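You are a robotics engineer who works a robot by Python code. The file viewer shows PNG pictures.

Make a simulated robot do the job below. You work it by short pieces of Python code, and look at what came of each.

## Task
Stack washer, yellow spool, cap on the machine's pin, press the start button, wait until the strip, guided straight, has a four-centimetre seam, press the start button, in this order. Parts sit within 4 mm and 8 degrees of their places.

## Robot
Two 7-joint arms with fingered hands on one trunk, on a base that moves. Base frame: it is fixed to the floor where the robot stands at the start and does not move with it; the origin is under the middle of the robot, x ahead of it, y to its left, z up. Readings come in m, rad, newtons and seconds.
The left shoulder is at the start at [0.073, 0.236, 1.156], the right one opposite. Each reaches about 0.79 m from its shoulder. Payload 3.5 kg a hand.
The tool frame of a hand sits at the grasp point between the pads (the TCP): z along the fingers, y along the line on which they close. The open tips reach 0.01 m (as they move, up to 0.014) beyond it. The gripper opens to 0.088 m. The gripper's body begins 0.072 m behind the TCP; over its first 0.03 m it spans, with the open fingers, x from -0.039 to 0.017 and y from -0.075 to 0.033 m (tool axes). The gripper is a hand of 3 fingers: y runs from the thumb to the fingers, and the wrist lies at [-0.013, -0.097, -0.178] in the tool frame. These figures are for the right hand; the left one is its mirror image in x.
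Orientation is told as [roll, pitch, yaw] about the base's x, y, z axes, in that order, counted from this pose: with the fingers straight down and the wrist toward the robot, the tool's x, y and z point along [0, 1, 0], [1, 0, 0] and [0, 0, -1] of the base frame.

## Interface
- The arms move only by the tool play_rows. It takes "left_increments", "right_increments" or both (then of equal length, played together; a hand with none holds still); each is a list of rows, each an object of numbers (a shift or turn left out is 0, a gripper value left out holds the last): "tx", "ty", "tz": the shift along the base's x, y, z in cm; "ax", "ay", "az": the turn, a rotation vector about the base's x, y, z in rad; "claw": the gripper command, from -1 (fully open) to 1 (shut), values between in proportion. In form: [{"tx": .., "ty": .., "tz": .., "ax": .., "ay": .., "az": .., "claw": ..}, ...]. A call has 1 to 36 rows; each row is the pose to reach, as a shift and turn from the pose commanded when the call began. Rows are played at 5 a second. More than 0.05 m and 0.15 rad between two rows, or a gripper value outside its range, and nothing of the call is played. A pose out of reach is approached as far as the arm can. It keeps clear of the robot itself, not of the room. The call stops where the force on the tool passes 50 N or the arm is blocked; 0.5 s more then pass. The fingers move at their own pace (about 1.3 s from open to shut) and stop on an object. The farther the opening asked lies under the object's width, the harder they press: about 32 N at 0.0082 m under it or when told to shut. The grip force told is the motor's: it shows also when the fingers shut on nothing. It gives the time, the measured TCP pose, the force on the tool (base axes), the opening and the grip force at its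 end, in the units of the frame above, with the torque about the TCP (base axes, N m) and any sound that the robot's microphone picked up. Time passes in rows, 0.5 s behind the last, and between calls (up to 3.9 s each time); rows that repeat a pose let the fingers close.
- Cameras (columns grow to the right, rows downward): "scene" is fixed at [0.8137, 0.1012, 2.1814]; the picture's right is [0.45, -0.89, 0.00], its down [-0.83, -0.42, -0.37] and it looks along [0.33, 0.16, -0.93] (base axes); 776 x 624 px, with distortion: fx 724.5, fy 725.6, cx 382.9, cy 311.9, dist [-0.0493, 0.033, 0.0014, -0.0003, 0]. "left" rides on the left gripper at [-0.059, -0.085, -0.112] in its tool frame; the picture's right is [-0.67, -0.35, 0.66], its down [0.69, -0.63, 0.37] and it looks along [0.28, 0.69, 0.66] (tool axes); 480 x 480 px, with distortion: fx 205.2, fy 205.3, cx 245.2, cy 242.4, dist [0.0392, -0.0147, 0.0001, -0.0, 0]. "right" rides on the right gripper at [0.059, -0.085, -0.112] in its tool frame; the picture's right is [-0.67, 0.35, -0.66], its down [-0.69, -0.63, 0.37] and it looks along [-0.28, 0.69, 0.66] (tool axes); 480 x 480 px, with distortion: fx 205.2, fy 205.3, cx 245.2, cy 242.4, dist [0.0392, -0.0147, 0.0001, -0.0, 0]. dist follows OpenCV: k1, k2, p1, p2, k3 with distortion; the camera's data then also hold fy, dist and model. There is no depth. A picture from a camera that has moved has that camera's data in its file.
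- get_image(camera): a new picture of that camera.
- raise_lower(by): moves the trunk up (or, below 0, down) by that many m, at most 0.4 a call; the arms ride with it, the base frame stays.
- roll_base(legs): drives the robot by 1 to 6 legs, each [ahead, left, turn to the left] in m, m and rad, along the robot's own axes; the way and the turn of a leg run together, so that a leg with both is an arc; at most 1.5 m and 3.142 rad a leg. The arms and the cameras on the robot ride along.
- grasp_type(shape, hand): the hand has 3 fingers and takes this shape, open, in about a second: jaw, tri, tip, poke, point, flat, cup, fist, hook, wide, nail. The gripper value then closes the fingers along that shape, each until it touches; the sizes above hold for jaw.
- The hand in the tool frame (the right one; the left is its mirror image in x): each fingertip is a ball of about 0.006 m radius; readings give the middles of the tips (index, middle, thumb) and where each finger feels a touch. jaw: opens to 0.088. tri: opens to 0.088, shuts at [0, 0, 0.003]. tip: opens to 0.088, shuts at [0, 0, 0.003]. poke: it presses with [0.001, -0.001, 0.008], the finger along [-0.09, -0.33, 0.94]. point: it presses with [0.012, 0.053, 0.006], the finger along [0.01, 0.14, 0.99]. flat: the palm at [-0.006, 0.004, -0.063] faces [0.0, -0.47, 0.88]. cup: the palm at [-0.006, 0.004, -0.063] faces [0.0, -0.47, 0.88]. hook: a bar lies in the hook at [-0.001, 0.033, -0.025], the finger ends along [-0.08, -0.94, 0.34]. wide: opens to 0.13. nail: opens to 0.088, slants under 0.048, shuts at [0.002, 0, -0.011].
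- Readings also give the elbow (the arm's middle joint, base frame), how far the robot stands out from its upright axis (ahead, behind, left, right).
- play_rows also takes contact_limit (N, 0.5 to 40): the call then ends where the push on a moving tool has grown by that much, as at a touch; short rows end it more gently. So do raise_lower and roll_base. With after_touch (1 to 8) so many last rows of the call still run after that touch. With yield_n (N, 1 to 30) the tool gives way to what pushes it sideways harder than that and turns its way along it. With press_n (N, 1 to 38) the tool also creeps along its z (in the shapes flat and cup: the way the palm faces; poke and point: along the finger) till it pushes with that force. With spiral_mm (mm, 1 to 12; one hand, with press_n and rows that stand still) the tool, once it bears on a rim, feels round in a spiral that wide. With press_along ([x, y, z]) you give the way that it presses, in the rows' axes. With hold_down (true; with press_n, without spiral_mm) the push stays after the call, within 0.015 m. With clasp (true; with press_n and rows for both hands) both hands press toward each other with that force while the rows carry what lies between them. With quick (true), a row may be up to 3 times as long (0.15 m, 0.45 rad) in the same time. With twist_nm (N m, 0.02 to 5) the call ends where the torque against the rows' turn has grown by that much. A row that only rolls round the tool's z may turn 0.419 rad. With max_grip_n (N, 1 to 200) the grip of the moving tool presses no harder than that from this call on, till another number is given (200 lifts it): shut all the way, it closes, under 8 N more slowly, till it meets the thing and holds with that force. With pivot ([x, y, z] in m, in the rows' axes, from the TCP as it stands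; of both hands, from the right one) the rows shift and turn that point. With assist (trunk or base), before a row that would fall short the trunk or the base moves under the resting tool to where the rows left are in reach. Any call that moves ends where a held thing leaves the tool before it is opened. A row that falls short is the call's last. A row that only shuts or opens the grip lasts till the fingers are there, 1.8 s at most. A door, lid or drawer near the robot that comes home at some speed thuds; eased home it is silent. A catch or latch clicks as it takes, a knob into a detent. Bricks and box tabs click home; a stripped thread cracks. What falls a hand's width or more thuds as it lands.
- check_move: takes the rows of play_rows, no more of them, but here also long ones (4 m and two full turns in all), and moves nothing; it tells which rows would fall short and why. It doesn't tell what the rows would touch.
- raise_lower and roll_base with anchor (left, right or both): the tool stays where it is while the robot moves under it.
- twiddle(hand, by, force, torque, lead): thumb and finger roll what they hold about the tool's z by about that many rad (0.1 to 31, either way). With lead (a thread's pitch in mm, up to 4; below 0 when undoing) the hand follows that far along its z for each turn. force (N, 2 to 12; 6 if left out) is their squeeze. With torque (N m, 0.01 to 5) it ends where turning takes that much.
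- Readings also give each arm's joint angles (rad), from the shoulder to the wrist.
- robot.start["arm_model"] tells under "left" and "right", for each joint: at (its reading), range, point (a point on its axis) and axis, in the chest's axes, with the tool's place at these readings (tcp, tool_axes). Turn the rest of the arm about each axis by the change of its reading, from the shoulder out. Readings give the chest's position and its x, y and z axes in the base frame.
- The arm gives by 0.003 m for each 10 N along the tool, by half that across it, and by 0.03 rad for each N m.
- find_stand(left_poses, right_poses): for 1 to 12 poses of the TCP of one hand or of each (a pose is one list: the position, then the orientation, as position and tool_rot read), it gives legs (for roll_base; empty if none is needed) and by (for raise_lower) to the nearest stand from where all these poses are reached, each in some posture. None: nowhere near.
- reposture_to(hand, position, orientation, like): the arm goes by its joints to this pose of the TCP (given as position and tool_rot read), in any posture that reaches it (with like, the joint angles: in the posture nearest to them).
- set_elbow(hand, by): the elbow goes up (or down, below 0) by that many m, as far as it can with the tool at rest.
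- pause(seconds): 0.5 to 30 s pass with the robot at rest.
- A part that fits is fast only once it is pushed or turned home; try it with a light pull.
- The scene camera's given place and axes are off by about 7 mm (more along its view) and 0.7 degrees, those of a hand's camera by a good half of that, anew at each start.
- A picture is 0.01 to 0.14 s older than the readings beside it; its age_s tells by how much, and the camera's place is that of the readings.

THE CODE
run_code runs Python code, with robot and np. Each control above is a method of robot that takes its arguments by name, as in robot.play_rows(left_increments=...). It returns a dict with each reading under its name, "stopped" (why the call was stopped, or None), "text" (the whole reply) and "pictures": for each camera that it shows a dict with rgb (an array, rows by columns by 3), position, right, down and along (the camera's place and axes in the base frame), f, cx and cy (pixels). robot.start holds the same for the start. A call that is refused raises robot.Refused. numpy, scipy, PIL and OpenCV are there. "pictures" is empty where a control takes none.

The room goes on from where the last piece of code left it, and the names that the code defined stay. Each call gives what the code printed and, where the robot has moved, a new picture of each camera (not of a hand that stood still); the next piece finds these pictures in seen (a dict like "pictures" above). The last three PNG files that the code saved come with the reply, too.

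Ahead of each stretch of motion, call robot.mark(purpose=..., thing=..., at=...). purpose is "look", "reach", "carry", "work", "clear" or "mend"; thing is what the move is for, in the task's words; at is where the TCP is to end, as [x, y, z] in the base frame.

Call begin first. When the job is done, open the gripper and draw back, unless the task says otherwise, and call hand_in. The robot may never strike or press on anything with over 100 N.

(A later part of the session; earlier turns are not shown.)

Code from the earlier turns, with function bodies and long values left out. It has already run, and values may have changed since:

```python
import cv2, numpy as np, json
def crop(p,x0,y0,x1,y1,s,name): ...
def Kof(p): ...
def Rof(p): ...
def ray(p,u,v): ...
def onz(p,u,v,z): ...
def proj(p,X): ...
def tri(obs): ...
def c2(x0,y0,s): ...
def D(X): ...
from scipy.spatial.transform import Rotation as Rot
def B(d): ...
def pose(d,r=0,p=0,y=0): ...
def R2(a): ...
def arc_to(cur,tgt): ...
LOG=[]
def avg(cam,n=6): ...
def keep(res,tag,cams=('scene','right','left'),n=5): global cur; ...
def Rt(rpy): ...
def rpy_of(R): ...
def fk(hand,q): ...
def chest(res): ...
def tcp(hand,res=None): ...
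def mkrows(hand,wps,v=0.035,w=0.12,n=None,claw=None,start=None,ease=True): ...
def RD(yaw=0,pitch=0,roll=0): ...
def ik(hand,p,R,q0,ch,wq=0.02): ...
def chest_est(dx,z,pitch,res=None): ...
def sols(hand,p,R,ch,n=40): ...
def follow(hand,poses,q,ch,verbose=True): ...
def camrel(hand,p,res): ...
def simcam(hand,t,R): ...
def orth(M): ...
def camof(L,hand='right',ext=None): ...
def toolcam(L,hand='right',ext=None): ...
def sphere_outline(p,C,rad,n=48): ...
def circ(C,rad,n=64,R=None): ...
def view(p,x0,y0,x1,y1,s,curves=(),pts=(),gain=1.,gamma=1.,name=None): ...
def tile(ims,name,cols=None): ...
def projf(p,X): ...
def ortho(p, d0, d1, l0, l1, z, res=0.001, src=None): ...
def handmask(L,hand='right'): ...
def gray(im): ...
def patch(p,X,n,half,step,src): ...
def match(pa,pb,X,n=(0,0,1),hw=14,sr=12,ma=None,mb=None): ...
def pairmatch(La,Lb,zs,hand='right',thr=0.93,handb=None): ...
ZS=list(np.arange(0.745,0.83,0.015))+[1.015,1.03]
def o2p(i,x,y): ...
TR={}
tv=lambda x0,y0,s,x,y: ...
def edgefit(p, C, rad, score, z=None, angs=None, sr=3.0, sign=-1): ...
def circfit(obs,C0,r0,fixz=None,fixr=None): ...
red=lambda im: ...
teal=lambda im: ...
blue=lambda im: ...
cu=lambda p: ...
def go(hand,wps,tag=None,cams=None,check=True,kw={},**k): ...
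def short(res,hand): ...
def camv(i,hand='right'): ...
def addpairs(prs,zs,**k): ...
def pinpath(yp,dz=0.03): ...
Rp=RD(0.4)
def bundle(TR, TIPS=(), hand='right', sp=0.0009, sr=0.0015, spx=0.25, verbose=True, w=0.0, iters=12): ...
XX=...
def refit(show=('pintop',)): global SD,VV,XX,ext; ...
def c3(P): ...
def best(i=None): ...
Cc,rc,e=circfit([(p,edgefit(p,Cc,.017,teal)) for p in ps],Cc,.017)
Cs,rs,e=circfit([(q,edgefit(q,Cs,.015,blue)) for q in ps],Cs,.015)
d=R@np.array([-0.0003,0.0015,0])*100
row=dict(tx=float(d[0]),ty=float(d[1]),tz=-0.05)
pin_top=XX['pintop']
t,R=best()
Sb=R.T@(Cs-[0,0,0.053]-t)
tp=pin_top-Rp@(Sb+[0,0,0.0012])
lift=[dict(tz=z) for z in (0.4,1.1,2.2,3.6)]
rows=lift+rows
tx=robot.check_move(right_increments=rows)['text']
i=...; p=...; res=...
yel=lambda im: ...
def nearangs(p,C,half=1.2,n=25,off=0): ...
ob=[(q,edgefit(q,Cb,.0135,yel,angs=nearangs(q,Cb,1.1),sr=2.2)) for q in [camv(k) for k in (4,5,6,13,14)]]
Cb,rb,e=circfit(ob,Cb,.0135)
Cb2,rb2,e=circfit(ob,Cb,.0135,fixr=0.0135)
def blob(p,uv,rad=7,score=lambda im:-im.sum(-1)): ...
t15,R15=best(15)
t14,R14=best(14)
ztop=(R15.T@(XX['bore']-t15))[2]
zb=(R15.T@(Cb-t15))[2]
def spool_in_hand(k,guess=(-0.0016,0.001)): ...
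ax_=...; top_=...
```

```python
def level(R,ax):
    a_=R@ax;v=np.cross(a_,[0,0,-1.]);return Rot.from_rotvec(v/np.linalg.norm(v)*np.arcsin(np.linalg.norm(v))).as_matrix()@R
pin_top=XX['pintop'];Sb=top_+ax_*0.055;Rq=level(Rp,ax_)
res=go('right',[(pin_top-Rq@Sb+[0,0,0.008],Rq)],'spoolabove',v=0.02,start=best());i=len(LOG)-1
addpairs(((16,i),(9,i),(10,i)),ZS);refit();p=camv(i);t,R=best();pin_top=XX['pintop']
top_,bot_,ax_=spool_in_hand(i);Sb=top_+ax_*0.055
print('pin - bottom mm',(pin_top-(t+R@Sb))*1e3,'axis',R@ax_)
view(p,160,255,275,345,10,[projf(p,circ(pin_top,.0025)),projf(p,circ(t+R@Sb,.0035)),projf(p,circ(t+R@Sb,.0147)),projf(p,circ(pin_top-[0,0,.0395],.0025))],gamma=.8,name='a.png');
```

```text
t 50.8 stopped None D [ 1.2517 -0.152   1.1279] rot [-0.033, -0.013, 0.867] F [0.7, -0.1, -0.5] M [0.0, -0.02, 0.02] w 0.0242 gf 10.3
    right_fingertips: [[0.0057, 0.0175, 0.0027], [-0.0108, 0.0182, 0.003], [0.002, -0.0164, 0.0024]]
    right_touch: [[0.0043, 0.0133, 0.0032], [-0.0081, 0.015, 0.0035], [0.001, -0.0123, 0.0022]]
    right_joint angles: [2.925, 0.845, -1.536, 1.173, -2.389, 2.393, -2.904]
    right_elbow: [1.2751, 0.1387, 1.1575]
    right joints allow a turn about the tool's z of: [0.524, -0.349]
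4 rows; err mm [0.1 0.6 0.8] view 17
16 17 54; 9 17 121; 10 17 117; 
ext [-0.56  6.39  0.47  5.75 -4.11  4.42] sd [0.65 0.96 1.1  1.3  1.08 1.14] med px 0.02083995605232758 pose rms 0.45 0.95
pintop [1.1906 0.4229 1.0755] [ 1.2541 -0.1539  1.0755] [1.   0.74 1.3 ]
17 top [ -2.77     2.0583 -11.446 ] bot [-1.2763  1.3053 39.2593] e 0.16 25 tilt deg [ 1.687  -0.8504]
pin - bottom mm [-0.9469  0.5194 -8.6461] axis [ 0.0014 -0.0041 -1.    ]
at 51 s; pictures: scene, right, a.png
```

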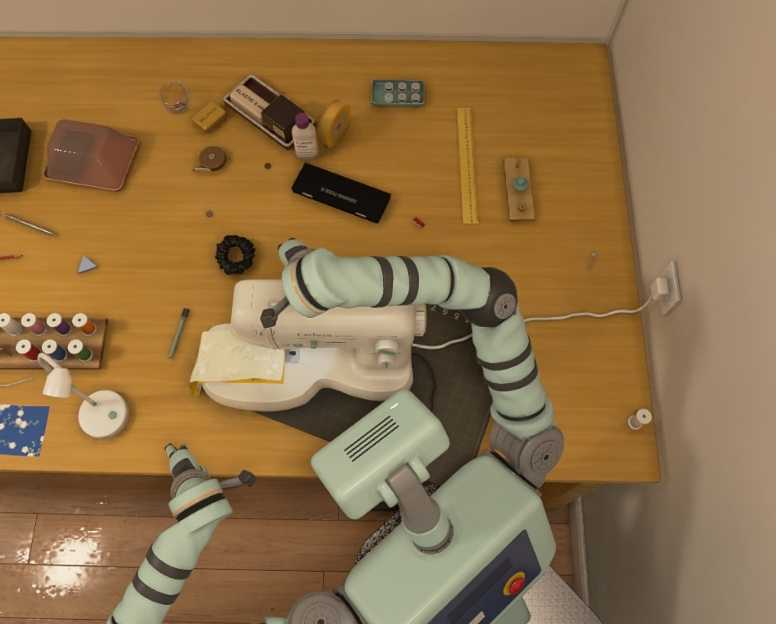

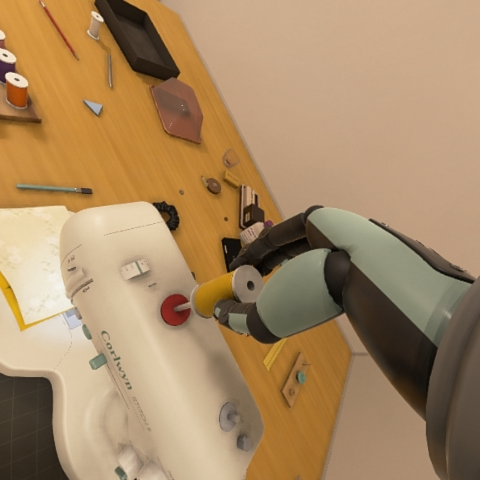

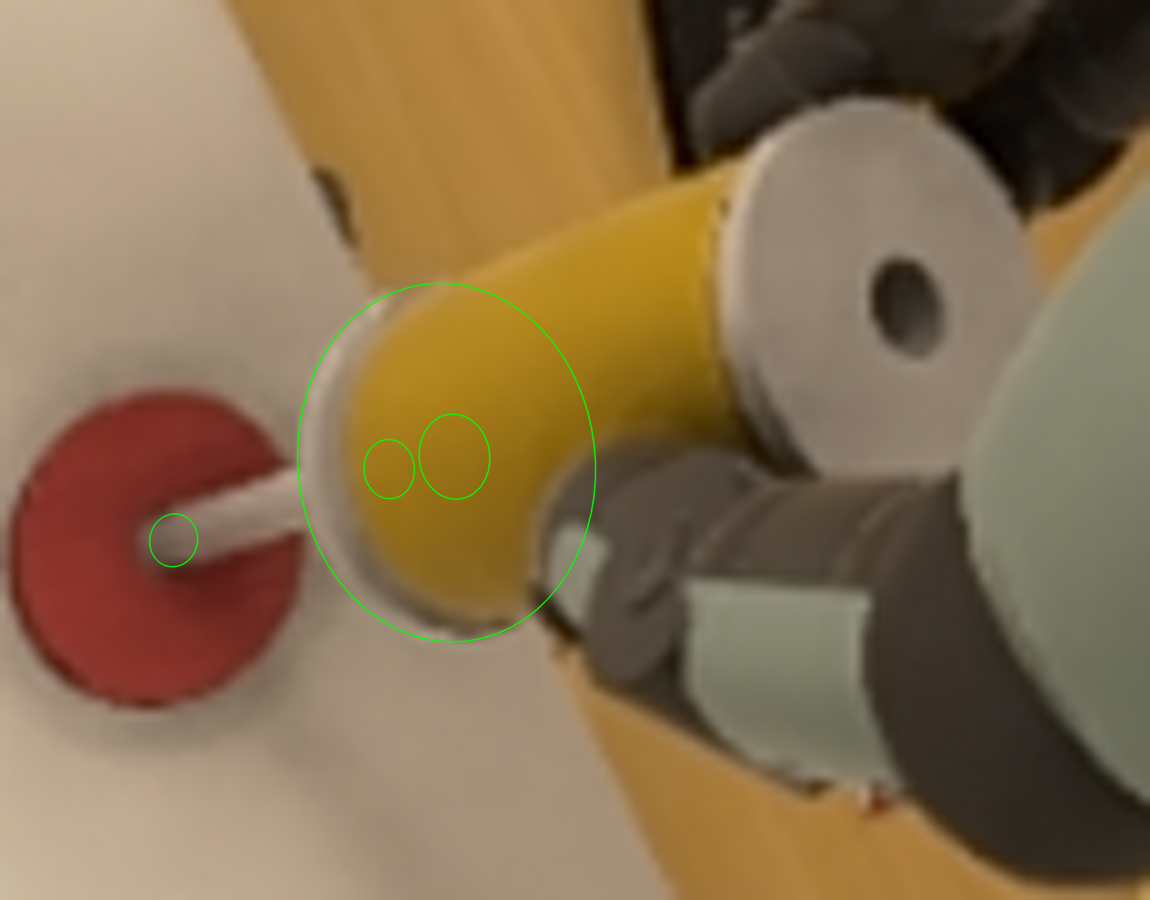

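```python
d=(pin_top-(t+R@Sb))*100
rows=[{k:float(v) for k,v in dict(tx=d[0],ty=d[1],tz=d[2]+z).items()} for z in (0.6,0.35,0.2,0.05,-0.1,-0.25,-0.45,-0.7)]
res=robot.play_rows(right_increments=rows,contact_limit=2);keep(res,'spoolon',('right','scene'));short(res,'right')
i=len(LOG)-1;addpairs(((17,i),(10,i),(9,i)),ZS);refit();p=camv(i);t,R=best();pin_top=XX['pintop']
top_,bot_,ax_=spool_in_hand(i);Sb=top_+ax_*0.055
print('pin - bottom mm',(pin_top-(t+R@Sb))*1e3,'axis',R@ax_)
view(p,160,255,275,345,10,[projf(p,circ(pin_top,.0025)),projf(p,circ(t+R@Sb,.0035)),projf(p,circ(t+R@Sb,.0147))],gamma=.8,name='a.png');
```

```text
t 52.9 stopped None D [ 1.2514 -0.1503  1.112 ] rot [-0.03, -0.014, 0.867] F [-1.0, 0.2, 0.2] M [-0.03, 0.03, -0.03] w 0.0242 gf 9.8
    right_fingertips: [[0.0057, 0.0175, 0.0027], [-0.0108, 0.0182, 0.003], [0.002, -0.0164, 0.0024]]
    right_touch: [[0.0039, 0.0136, 0.0032], [-0.0083, 0.0153, 0.0028], [0.0012, -0.0121, 0.002]]
    right_joint angles: [2.896, 0.866, -1.515, 1.243, -2.389, 2.377, -2.843]
    right_elbow: [1.2837, 0.1416, 1.1557]
    right joints allow a turn about the tool's z of: [0.524, -0.349]
17 18 116; 10 18 121; 9 18 111; 
ext [-0.52  6.38  0.49  5.71 -3.99  4.47] sd [0.65 0.96 1.1  1.3  1.06 1.14] med px 0.021491979056420973 pose rms 0.46 0.93
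pintop [1.1906 0.4231 1.0753] [ 1.2541 -0.1537  1.0753] [0.99 0.73 1.29]
18 top [ -2.7257   2.04   -11.446 ] bot [-1.2663  1.3627 39.26  ] e 0.2 25 tilt deg [ 1.6482 -0.7649]
pin - bottom mm [-0.4836 -0.666   5.9841] axis [ 0.0014 -0.0011 -1.    ]
at 53 s; pictures: scene, right, a.png
```

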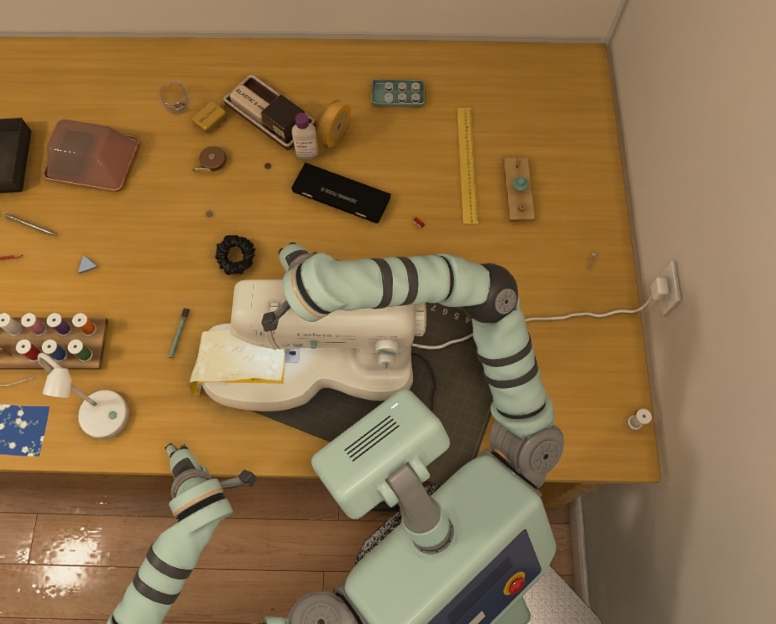

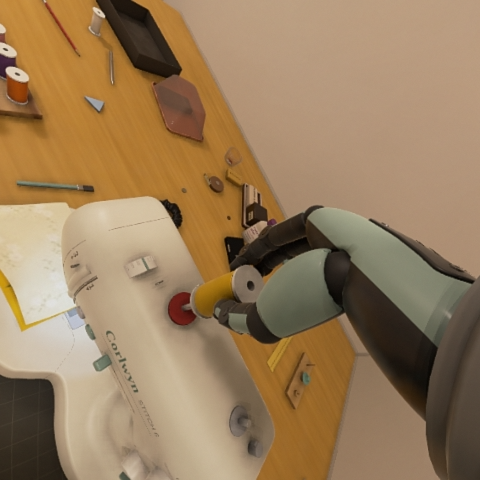

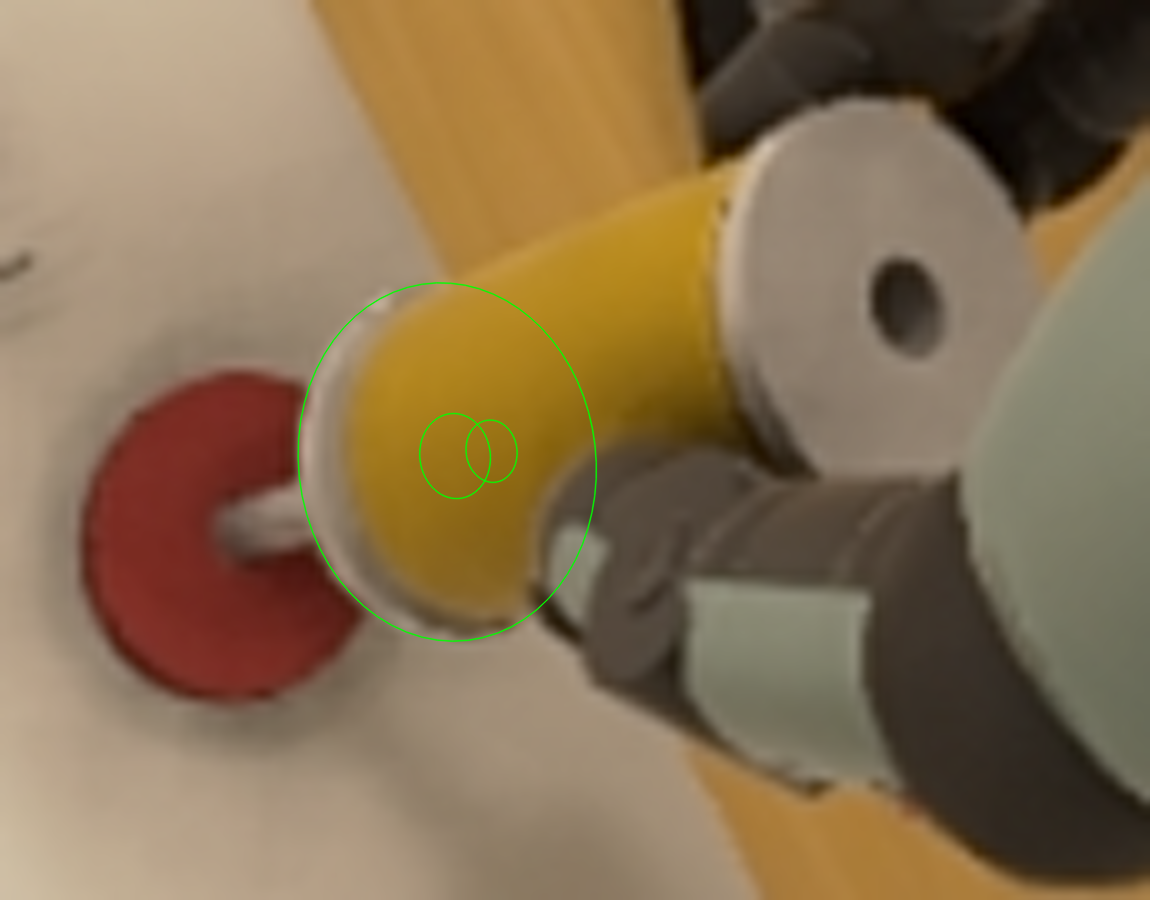

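```python
rows=[dict(tx=-0.04,ty=-0.05,tz=-z) for z in (0.5,1.0,1.5,2.0,2.5,2.9,3.1,3.25,3.4,3.55,3.7)]
res=robot.play_rows(right_increments=rows,contact_limit=3);keep(res,'spooldown',('right','scene'));short(res,'right')
i=len(LOG)-1;addpairs(((18,i),(10,i)),ZS);refit();p=camv(i);t,R=best();pin_top=XX['pintop']
top_,bot_,ax_=spool_in_hand(i);Sb=top_+ax_*0.055
print('bottom',D(t+R@Sb),'top',D(t+R@top_),'axis',R@ax_)
view(p,160,255,275,345,10,gamma=.8,name='a.png');
```

```text
t 55.6 stopped stopped in row 11 (right hand): the force on the tool changed by as much as was asked; the commanded pose now lies on the row's line, as far along as the tool got D [ 1.2503 -0.1503  1.0796] rot [-0.03, -0.014, 0.867] F [-0.4, -0.7, 1.8] M [0.04, 0.01, 0.01] w 0.0243 gf 9.9
    right_fingertips: [[0.0055, 0.0177, 0.0028], [-0.0082, 0.0173, 0.0019], [0.0, -0.0172, 0.0023]]
    right_touch: [[0.0038, 0.0136, 0.0032], [-0.0069, 0.0152, 0.0014], [-0.0005, -0.0122, 0.0011]]
    right_joint angles: [2.827, 0.916, -1.478, 1.391, -2.388, 2.342, -2.721]
    right_elbow: [1.2998, 0.1473, 1.1424]
    right joints allow a turn about the tool's z of: [0.698, -0.524]
    stopped in row 11 (right hand): the force on the tool changed by as much as was asked; the commanded pose now lies on the row's line, as far along as the tool got
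18 19 112; 10 19 67; 
ext [-0.48  6.32  0.45  5.64 -4.04  4.51] sd [0.65 0.95 1.1  1.29 1.05 1.13] med px 0.021607912457085376 pose rms 0.49 0.93
pintop [1.1904 0.4232 1.0753] [ 1.254  -0.1536  1.0753] [0.99 0.72 1.27]
19 top [ -2.545    2.2334 -11.446 ] bot [-2.8176  1.3858 39.2589] e 0.15 25 tilt deg [-0.308  -0.9577]
bottom [ 1.255  -0.1543  1.0355] top [ 1.2545 -0.1524  1.0905] axis [ 0.0243 -0.0257 -0.9994]
at 56 s; pictures: scene, right, a.png
```

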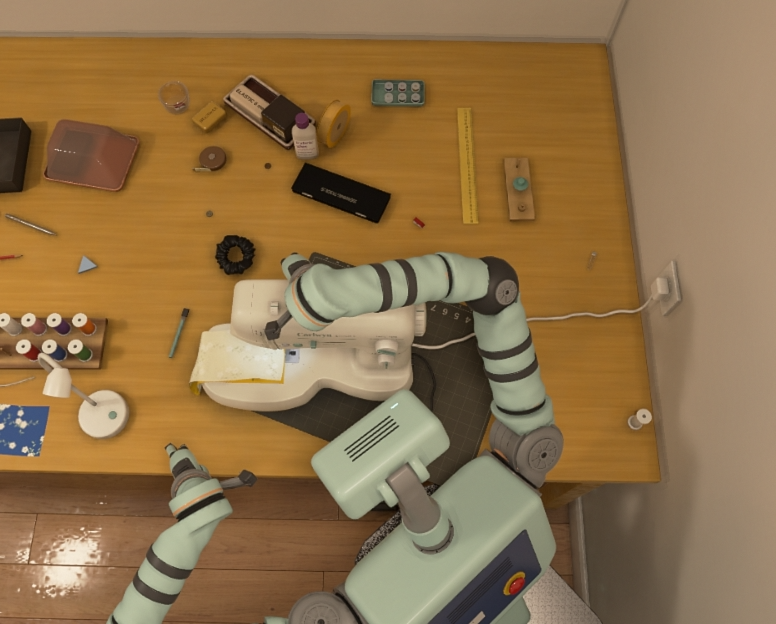

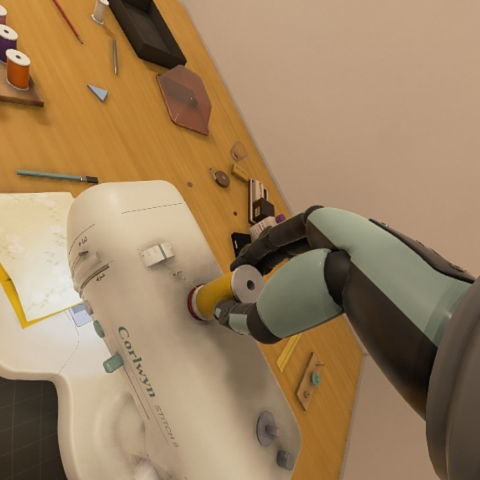

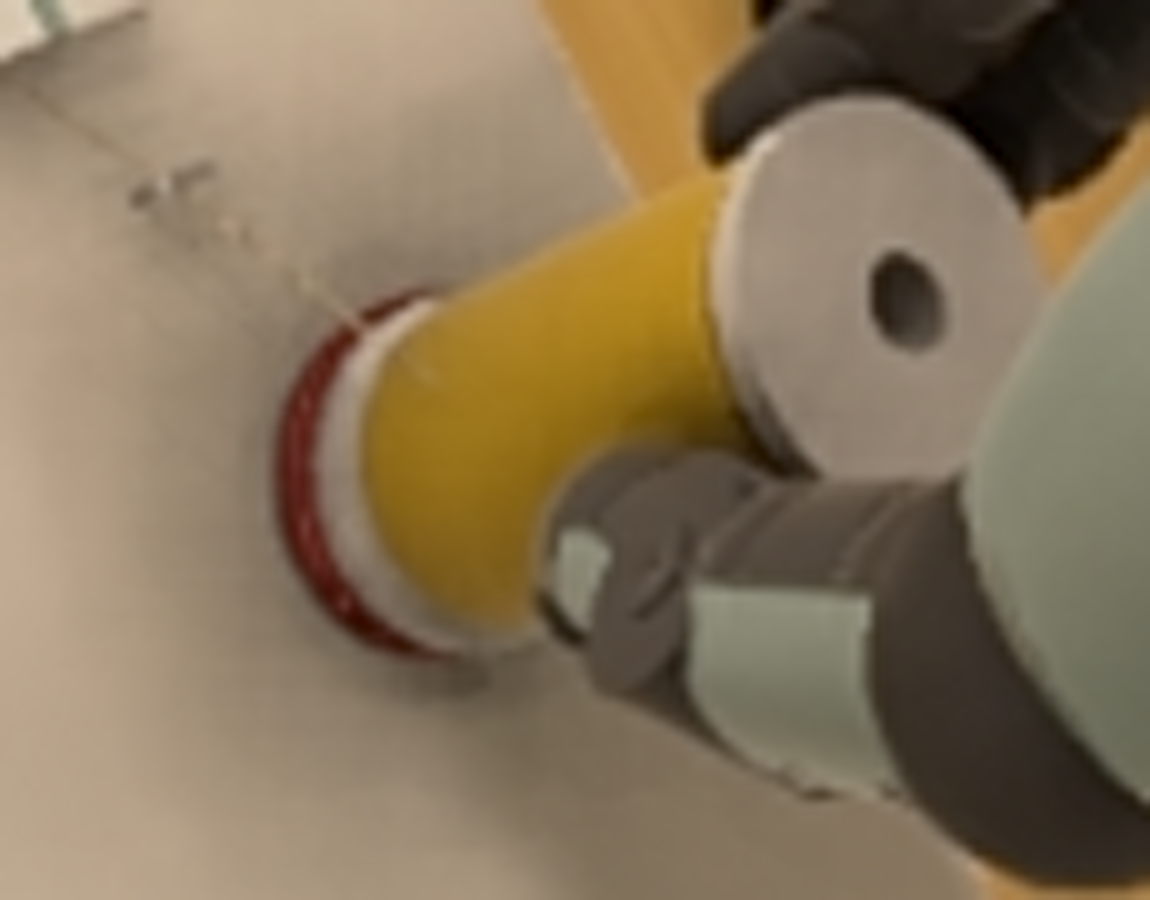

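```python
robot.mark(purpose='clear',thing='yellow spool',at=[float(t[0]),float(t[1]),1.115])
res=robot.play_rows(right_increments=[dict(claw=-0.03)]);keep(res,'spoolfree',('right','scene'));short(res,'right');i=len(LOG)-1
addpairs(((19,i),(18,i)),ZS);refit();t,R=best()
ps=[camv(k) for k in (4,5,6,13,14)]
Cc,rc,e=circfit([(q,edgefit(q,Cc,.017,teal)) for q in ps],Cc,.017);print('cap',D(Cc),rc,e)
Rc=RD(-0.45);tc=Cc-Rc@np.array([-0.002,0.0008,0.0026])
robot.mark(purpose='reach',thing='cap',at=[float(x) for x in tc])
wp=[(t+[0,0,0.018],R),(t+[0,0,0.038],R),(B([1.44,-.37,1.075]),RD(-0.1)),(B([1.605,-.56,0.88]),Rc),(tc+[0,0,0.028],Rc)]
res=go('right',wp,'precap',start=(t,R));i=len(LOG)-1
addpairs(((13,i),(5,i),(6,i),(14,i)),ZS[:4]);refit();p=camv(i);t,R=best()
ps=[camv(k) for k in (4,5,6,13,14,i)]
Cc,rc,e=circfit([(q,edgefit(q,Cc,.017,teal)) for q in ps],Cc,.017);print('cap',D(Cc),rc,e,'in tool',R.T@(Cc-t))
tile([view(LOG[i-1]['pics']['right'],175,245,275,345,8,gamma=.8),view(p,175,225,275,345,7,[projf(p,circ(Cc,rc))],gamma=.7)],'a.png')
```

```text
t 57.1 stopped None D [ 1.2504 -0.1502  1.0791] rot [-0.033, -0.013, 0.865] F [0.3, 0.2, -0.2] M [-0.01, 0.03, 0.03] w 0.044 gf 0.2
    right_mean force: [0.23, -0.04, 0.49]
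    right_fingertips: [[0.0048, 0.028, 0.0028], [-0.0092, 0.0277, 0.0037], [-0.0003, -0.0291, 0.0021]]
    right_joint angles: [2.826, 0.918, -1.477, 1.393, -2.388, 2.342, -2.719]
    right_elbow: [1.3022, 0.1443, 1.1419]
    right joints allow a turn about the tool's z of: [0.698, -0.524]
19 20 92; 18 20 111; 
ext [-0.51  6.33  0.47  5.66 -4.19  4.55] sd [0.64 0.95 1.1  1.29 1.04 1.13] med px 0.022017521287068575 pose rms 0.5 0.99
pintop [1.1904 0.4233 1.0752] [ 1.254  -0.1535  1.0752] [0.98 0.71 1.26]
cap [ 1.6383 -0.5902  0.7788] 0.017292173629232577 0.31651029299804867
t 63.6 stopped None D [ 1.6383 -0.5884  0.8092] rot [0.0, -0.001, 0.015] F [0.1, -1.4, 0.6] M [0.0, 0.0, 0.02] w 0.044 gf 0.0
    right_fingertips: [[0.0048, 0.028, 0.0028], [-0.0092, 0.0277, 0.0037], [-0.0003, -0.0291, 0.0021]]
    right_joint angles: [2.335, 1.827, -1.967, 1.246, -2.248, 1.419, -2.412]
    right_elbow: [1.4559, -0.041, 0.9961]
    right joints allow a turn about the tool's z of: [1.047, -0.524]
27 rows; err mm [-0.  -0.4 -0.2] view 21
13 21 83; 5 21 91; 6 21 96; 14 21 98; 
ext [-0.5   6.23  0.42  5.79 -4.27  4.58] sd [0.64 0.94 1.09 1.28 1.04 1.13] med px 0.020208005671165097 pose rms 0.48 1.01
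pintop [1.1903 0.4232 1.0753] [ 1.254  -0.1535  1.0753] [0.98 0.71 1.25]
cap [ 1.6383 -0.59    0.779 ] 0.017212596729066696 0.32190011375566163 in tool [-0.0014  0.0006  0.0302]
at 64 s; pictures: scene, right, a.png
```

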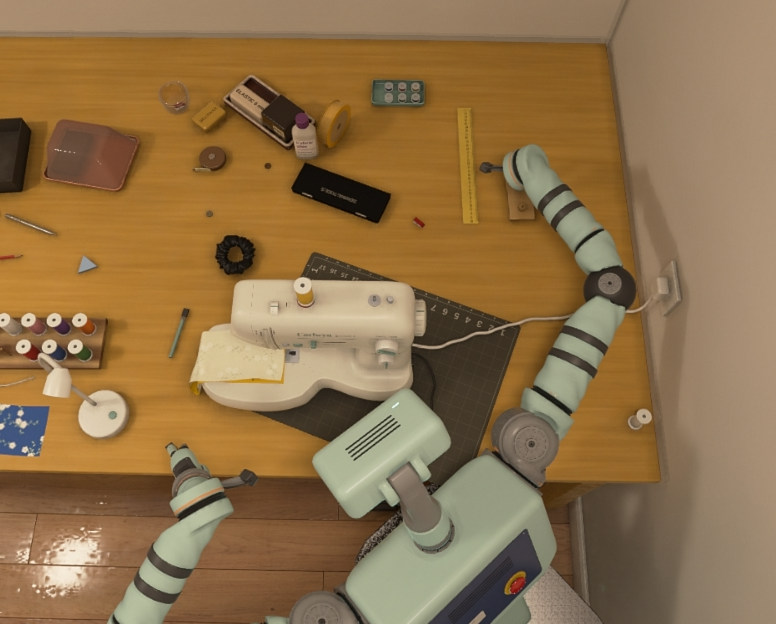

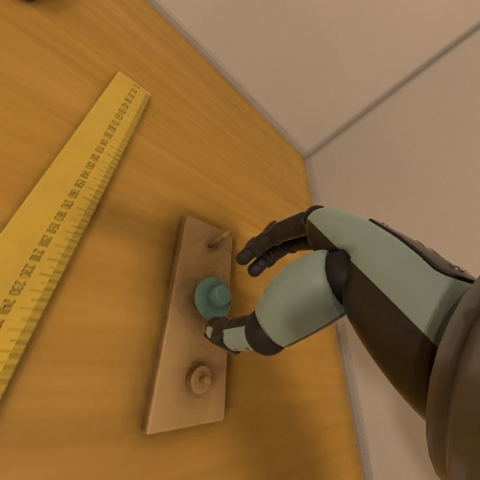

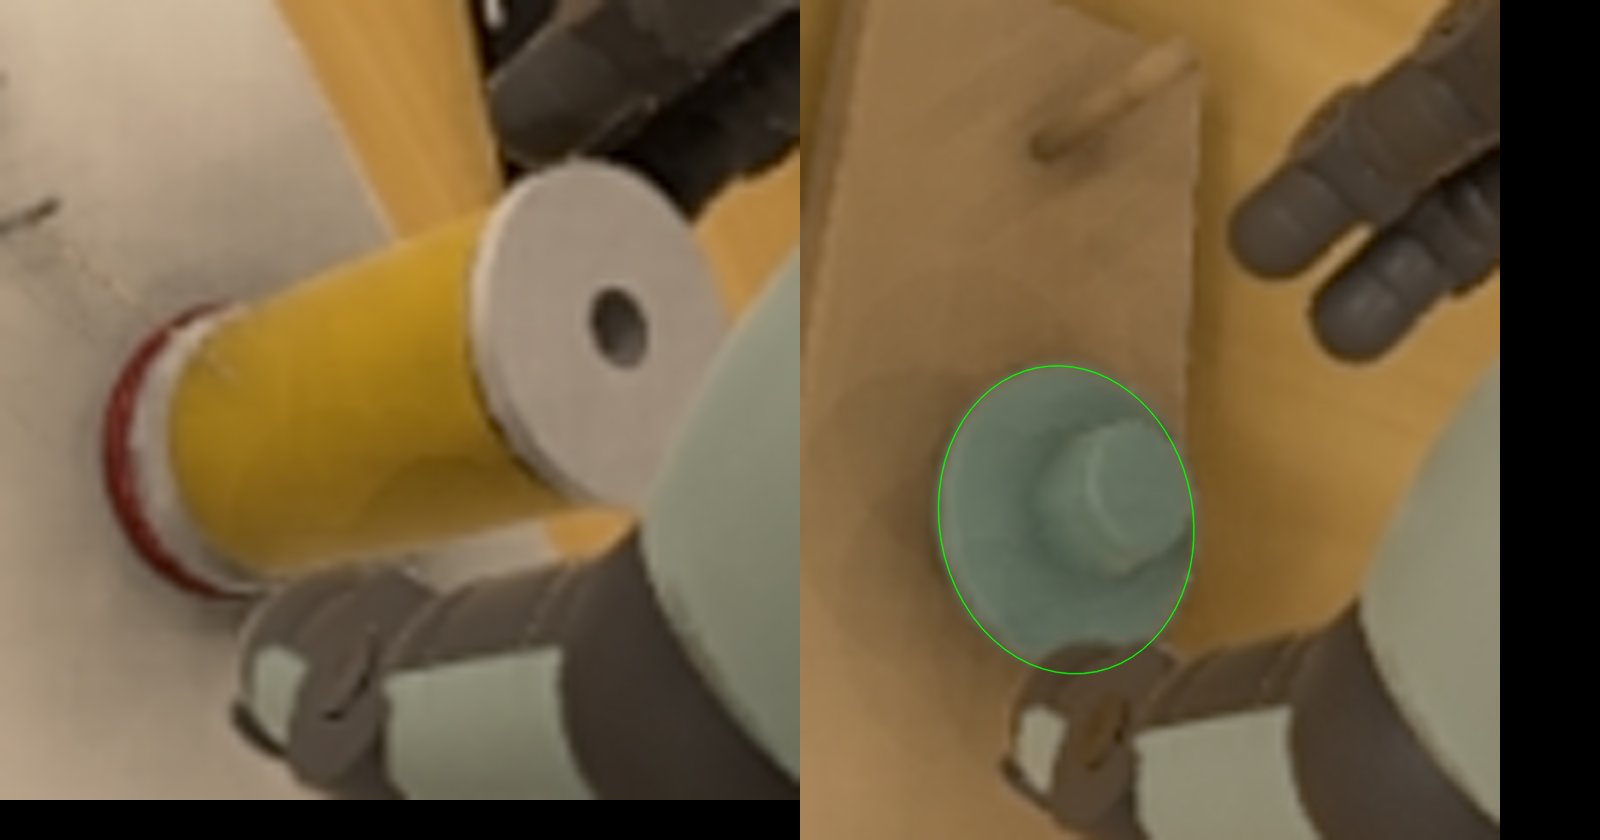

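```python
tc=Cc-Rc@np.array([-0.0018,0.0006,0.0024])
res=go('right',[(tc,Rc)],'atcap',v=0.009,start=best(),kw=dict(contact_limit=4));i=len(LOG)-1
addpairs(((21,i),(6,i)),ZS[:3]);refit(());t,R=best();ct_=R.T@(Cc-t);print('in tool',ct_)
ok=res['stopped'] is None and np.abs(ct_[:2]-[-0.0018,0.0006]).max()<0.002 and 0.0008<ct_[2]<0.0038
if ok:
    res=robot.play_rows(right_increments=[dict(claw=0.55),dict(claw=0.55)],max_grip_n=10);keep(res,'gripcap',('right','scene'));short(res,'right')
p=camv(i);q=dict(p);q['rgb']=LOG[-1]['pics']['right']['rgb']
tile([view(z,195,240,280,335,9,[projf(p,circ(Cc,rc))],gamma=.7) for z in (p,q)],'a.png')
```

```text
t 65.2 stopped None D [ 1.6378 -0.5874  0.7808] rot [0.0, -0.001, 0.015] F [0.4, -0.7, 0.0] M [0.0, -0.02, 0.01] w 0.044 gf 0.1
    right_fingertips: [[0.0048, 0.028, 0.0028], [-0.0092, 0.0277, 0.0037], [-0.0003, -0.0291, 0.0021]]
    right_joint angles: [2.265, 1.826, -1.979, 1.274, -2.215, 1.332, -2.327]
    right_elbow: [1.4553, -0.0431, 0.9926]
    right joints allow a turn about the tool's z of: [1.047, -0.524]
5 rows; err mm [-1.1  0.3 -0.6] view 22
21 22 129; 6 22 98; 
ext [-0.52  6.29  0.45  5.72 -4.32  4.59] sd [0.64 0.94 1.09 1.28 1.03 1.13] med px 0.01949125837990806 pose rms 0.48 1.0
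in tool [-0.0014  0.0012  0.0023]
t 66.7 stopped None D [ 1.6379 -0.5875  0.7813] rot [0.002, -0.001, 0.015] F [0.6, -0.7, -0.4] M [-0.03, -0.04, 0.0] w 0.0254 gf 6.8
    right_mean force: [0.31, -0.19, 0.15]
    right_fingertips: [[0.004, 0.0187, 0.0028], [-0.0094, 0.0189, 0.0036], [-0.0001, -0.0223, 0.0033]]
    right_touch: [[0.0042, 0.0149, 0.0027], [-0.008, 0.015, 0.0044], [-0.0014, -0.0179, 0.0024]]
    right_joint angles: [2.265, 1.826, -1.979, 1.272, -2.215, 1.332, -2.328]
    right_elbow: [1.4553, -0.0431, 0.9926]
    right joints allow a turn about the tool's z of: [1.047, -0.524]
at 67 s; pictures: scene, right, a.png
```

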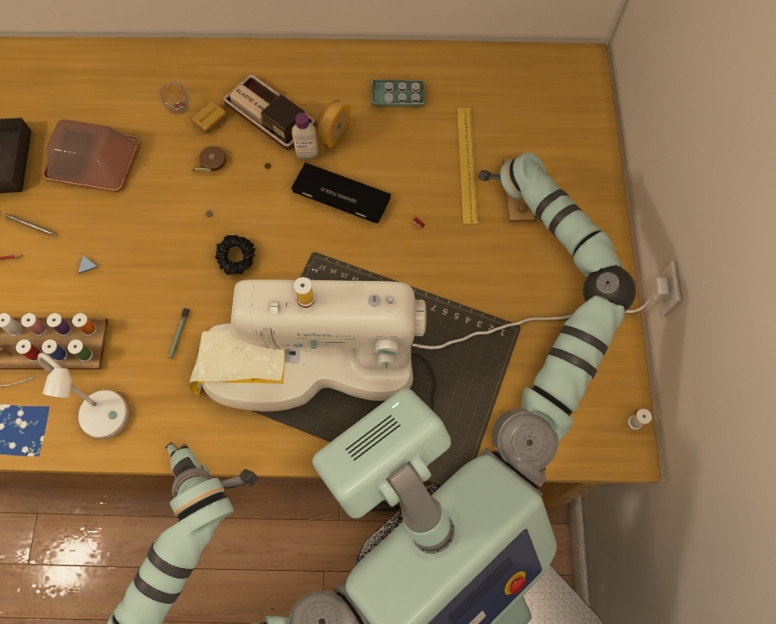

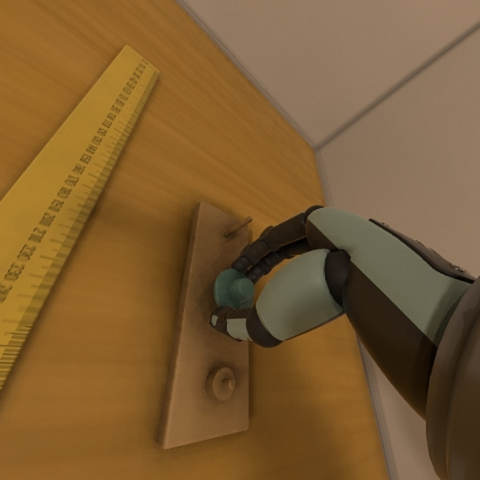

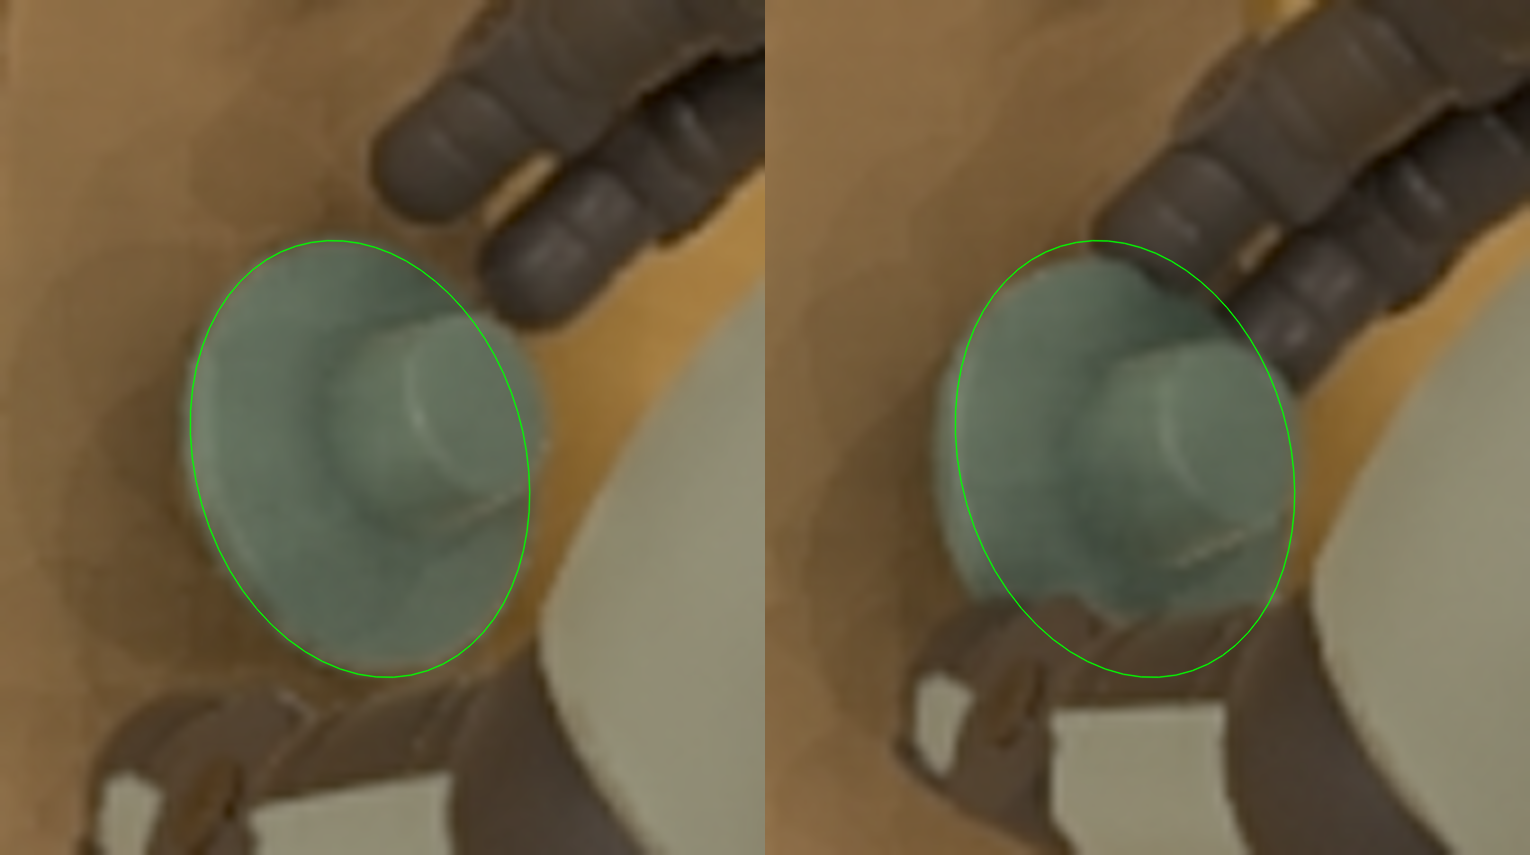

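```python
robot.mark(purpose='carry',thing='cap',at=[float(pin_top[0]),float(pin_top[1]),1.095])
res=robot.play_rows(right_increments=[dict(tz=z) for z in (0.4,1.0,1.8,2.6,3.2)]);keep(res,'capup',('right','scene'));short(res,'right')
tile([view(LOG[k]['pics']['right'],150,200,280,400,4,gamma=.7) for k in (22,23,24)],'a.png')
tile([view(LOG[k]['pics']['right'],195,250,270,330,7,gamma=.7) for k in (22,23,24)],'b.png')
```

```text
t 68.2 stopped None D [ 1.6383 -0.5881  0.8136] rot [0.0, -0.001, 0.015] F [-0.7, 0.6, 0.1] M [0.01, -0.01, 0.01] w 0.0259 gf 6.7
    right_fingertips: [[0.004, 0.0187, 0.0028], [-0.0094, 0.0189, 0.0036], [-0.0001, -0.0223, 0.0033]]
    right_touch: [[0.0043, 0.0151, 0.0039], [-0.0076, 0.0146, 0.004], [-0.0009, -0.0171, 0.0031]]
    right_joint angles: [2.32, 1.827, -1.934, 1.241, -2.257, 1.436, -2.429]
    right_elbow: [1.4551, -0.0428, 0.9975]
    right joints allow a turn about the tool's z of: [1.047, -0.524]
at 68 s; pictures: scene, right, a.png, b.png
```

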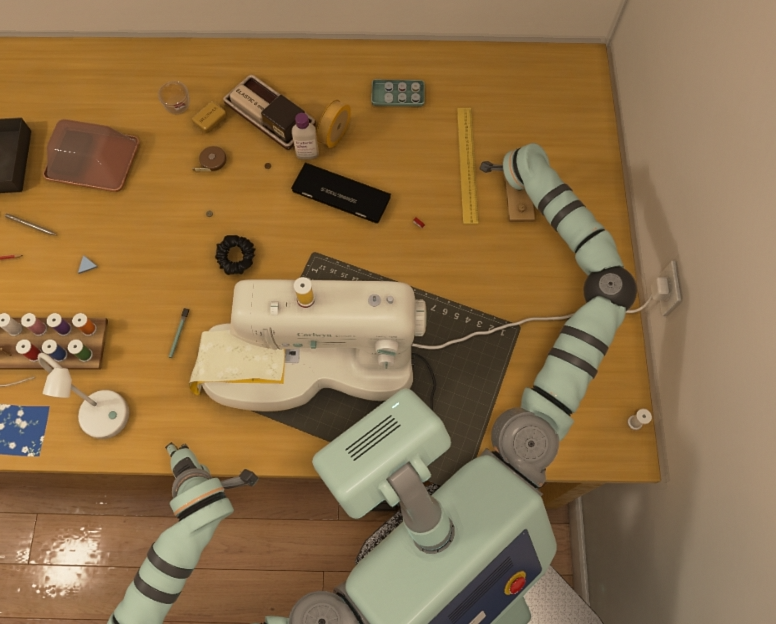

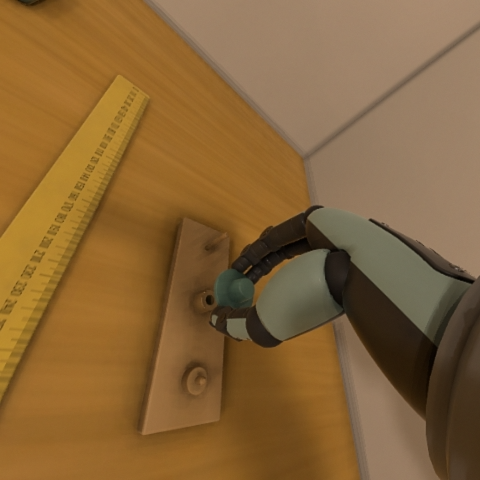

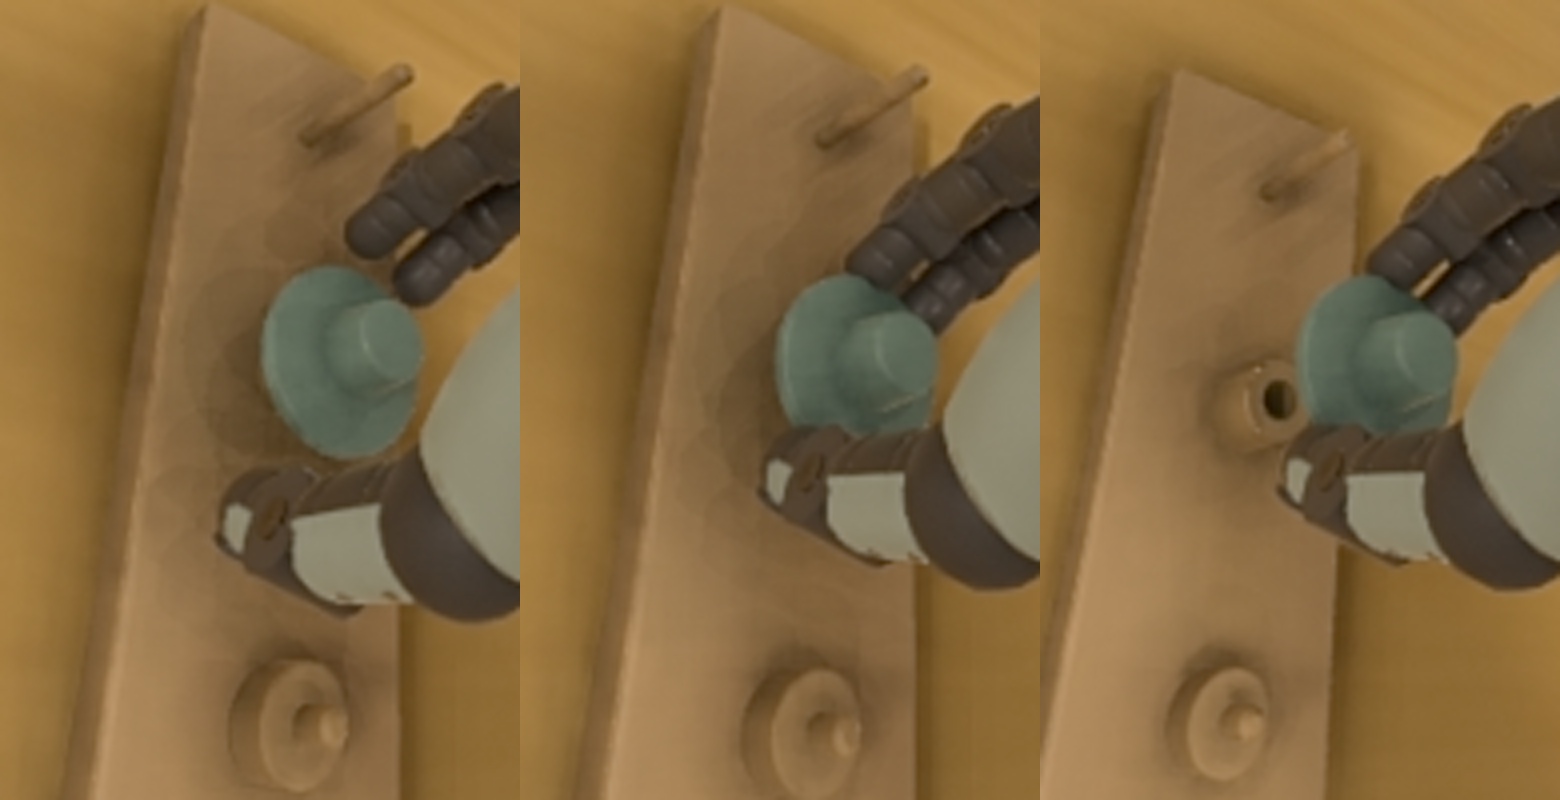

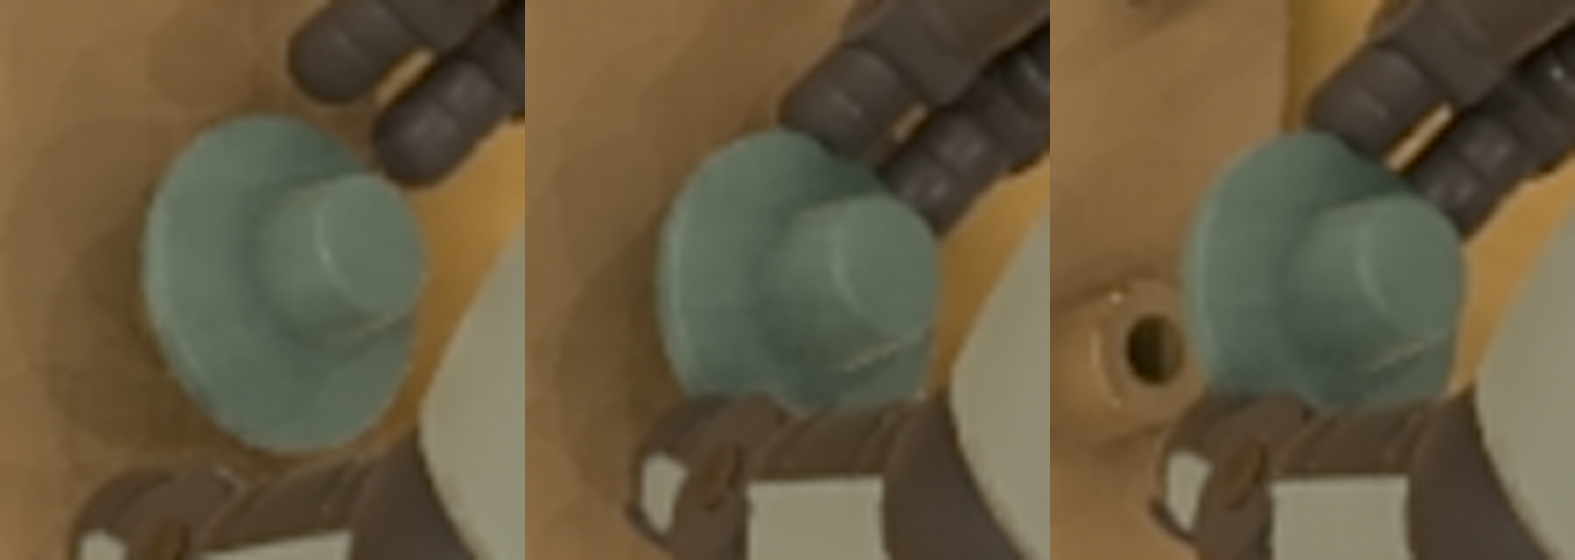

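```python
t,R=best();tp=np.array([pin_top[0],pin_top[1],1.0905+0.018])-Rp@np.array([-0.001,-0.001,0])
res=go('right',[(B([1.59,-.55,0.90]),RD(-0.42)),(B([1.44,-.36,1.085]),RD(-0.15)),(tp+B([0.012,-0.042,0.018]),RD(0.33))],'capnear',start=(t,R));i=len(LOG)-1
addpairs(((16,i),(8,i),(17,i)),ZS);refit();p=camv(i)
view(p,130,235,275,345,9,gamma=.8,name='a.png');
```

```text
t 74.1 stopped None D [ 1.2669 -0.194   1.1274] rot [0.003, -0.004, 0.786] F [0.8, -0.4, -0.4] M [0.01, 0.01, 0.01] w 0.0259 gf 7.6
    right_fingertips: [[0.0048, 0.0183, 0.004], [-0.0094, 0.0189, 0.0036], [0.0002, -0.0207, 0.0026]]
    right_touch: [[0.0039, 0.0146, 0.0038], [-0.0078, 0.0155, 0.0041], [-0.0007, -0.0176, 0.0028]]
    right_joint angles: [2.953, 0.981, -1.562, 1.314, -2.388, 2.435, -2.843]
    right_elbow: [1.3086, 0.1111, 1.1585]
    right joints allow a turn about the tool's z of: [0.349, -0.349]
24 rows; err mm [0.2 0.4 0.9] view 25
16 25 127; 8 25 111; 17 25 46; 
ext [-0.55  6.37  0.49  5.6  -4.3   4.57] sd [0.64 0.94 1.09 1.27 1.02 1.13] med px 0.01979524922846565 pose rms 0.46 1.01
pintop [1.1905 0.4233 1.0752] [ 1.2542 -0.1535  1.0752] [0.97 0.7  1.25]
at 74 s; pictures: scene, right, a.png
```

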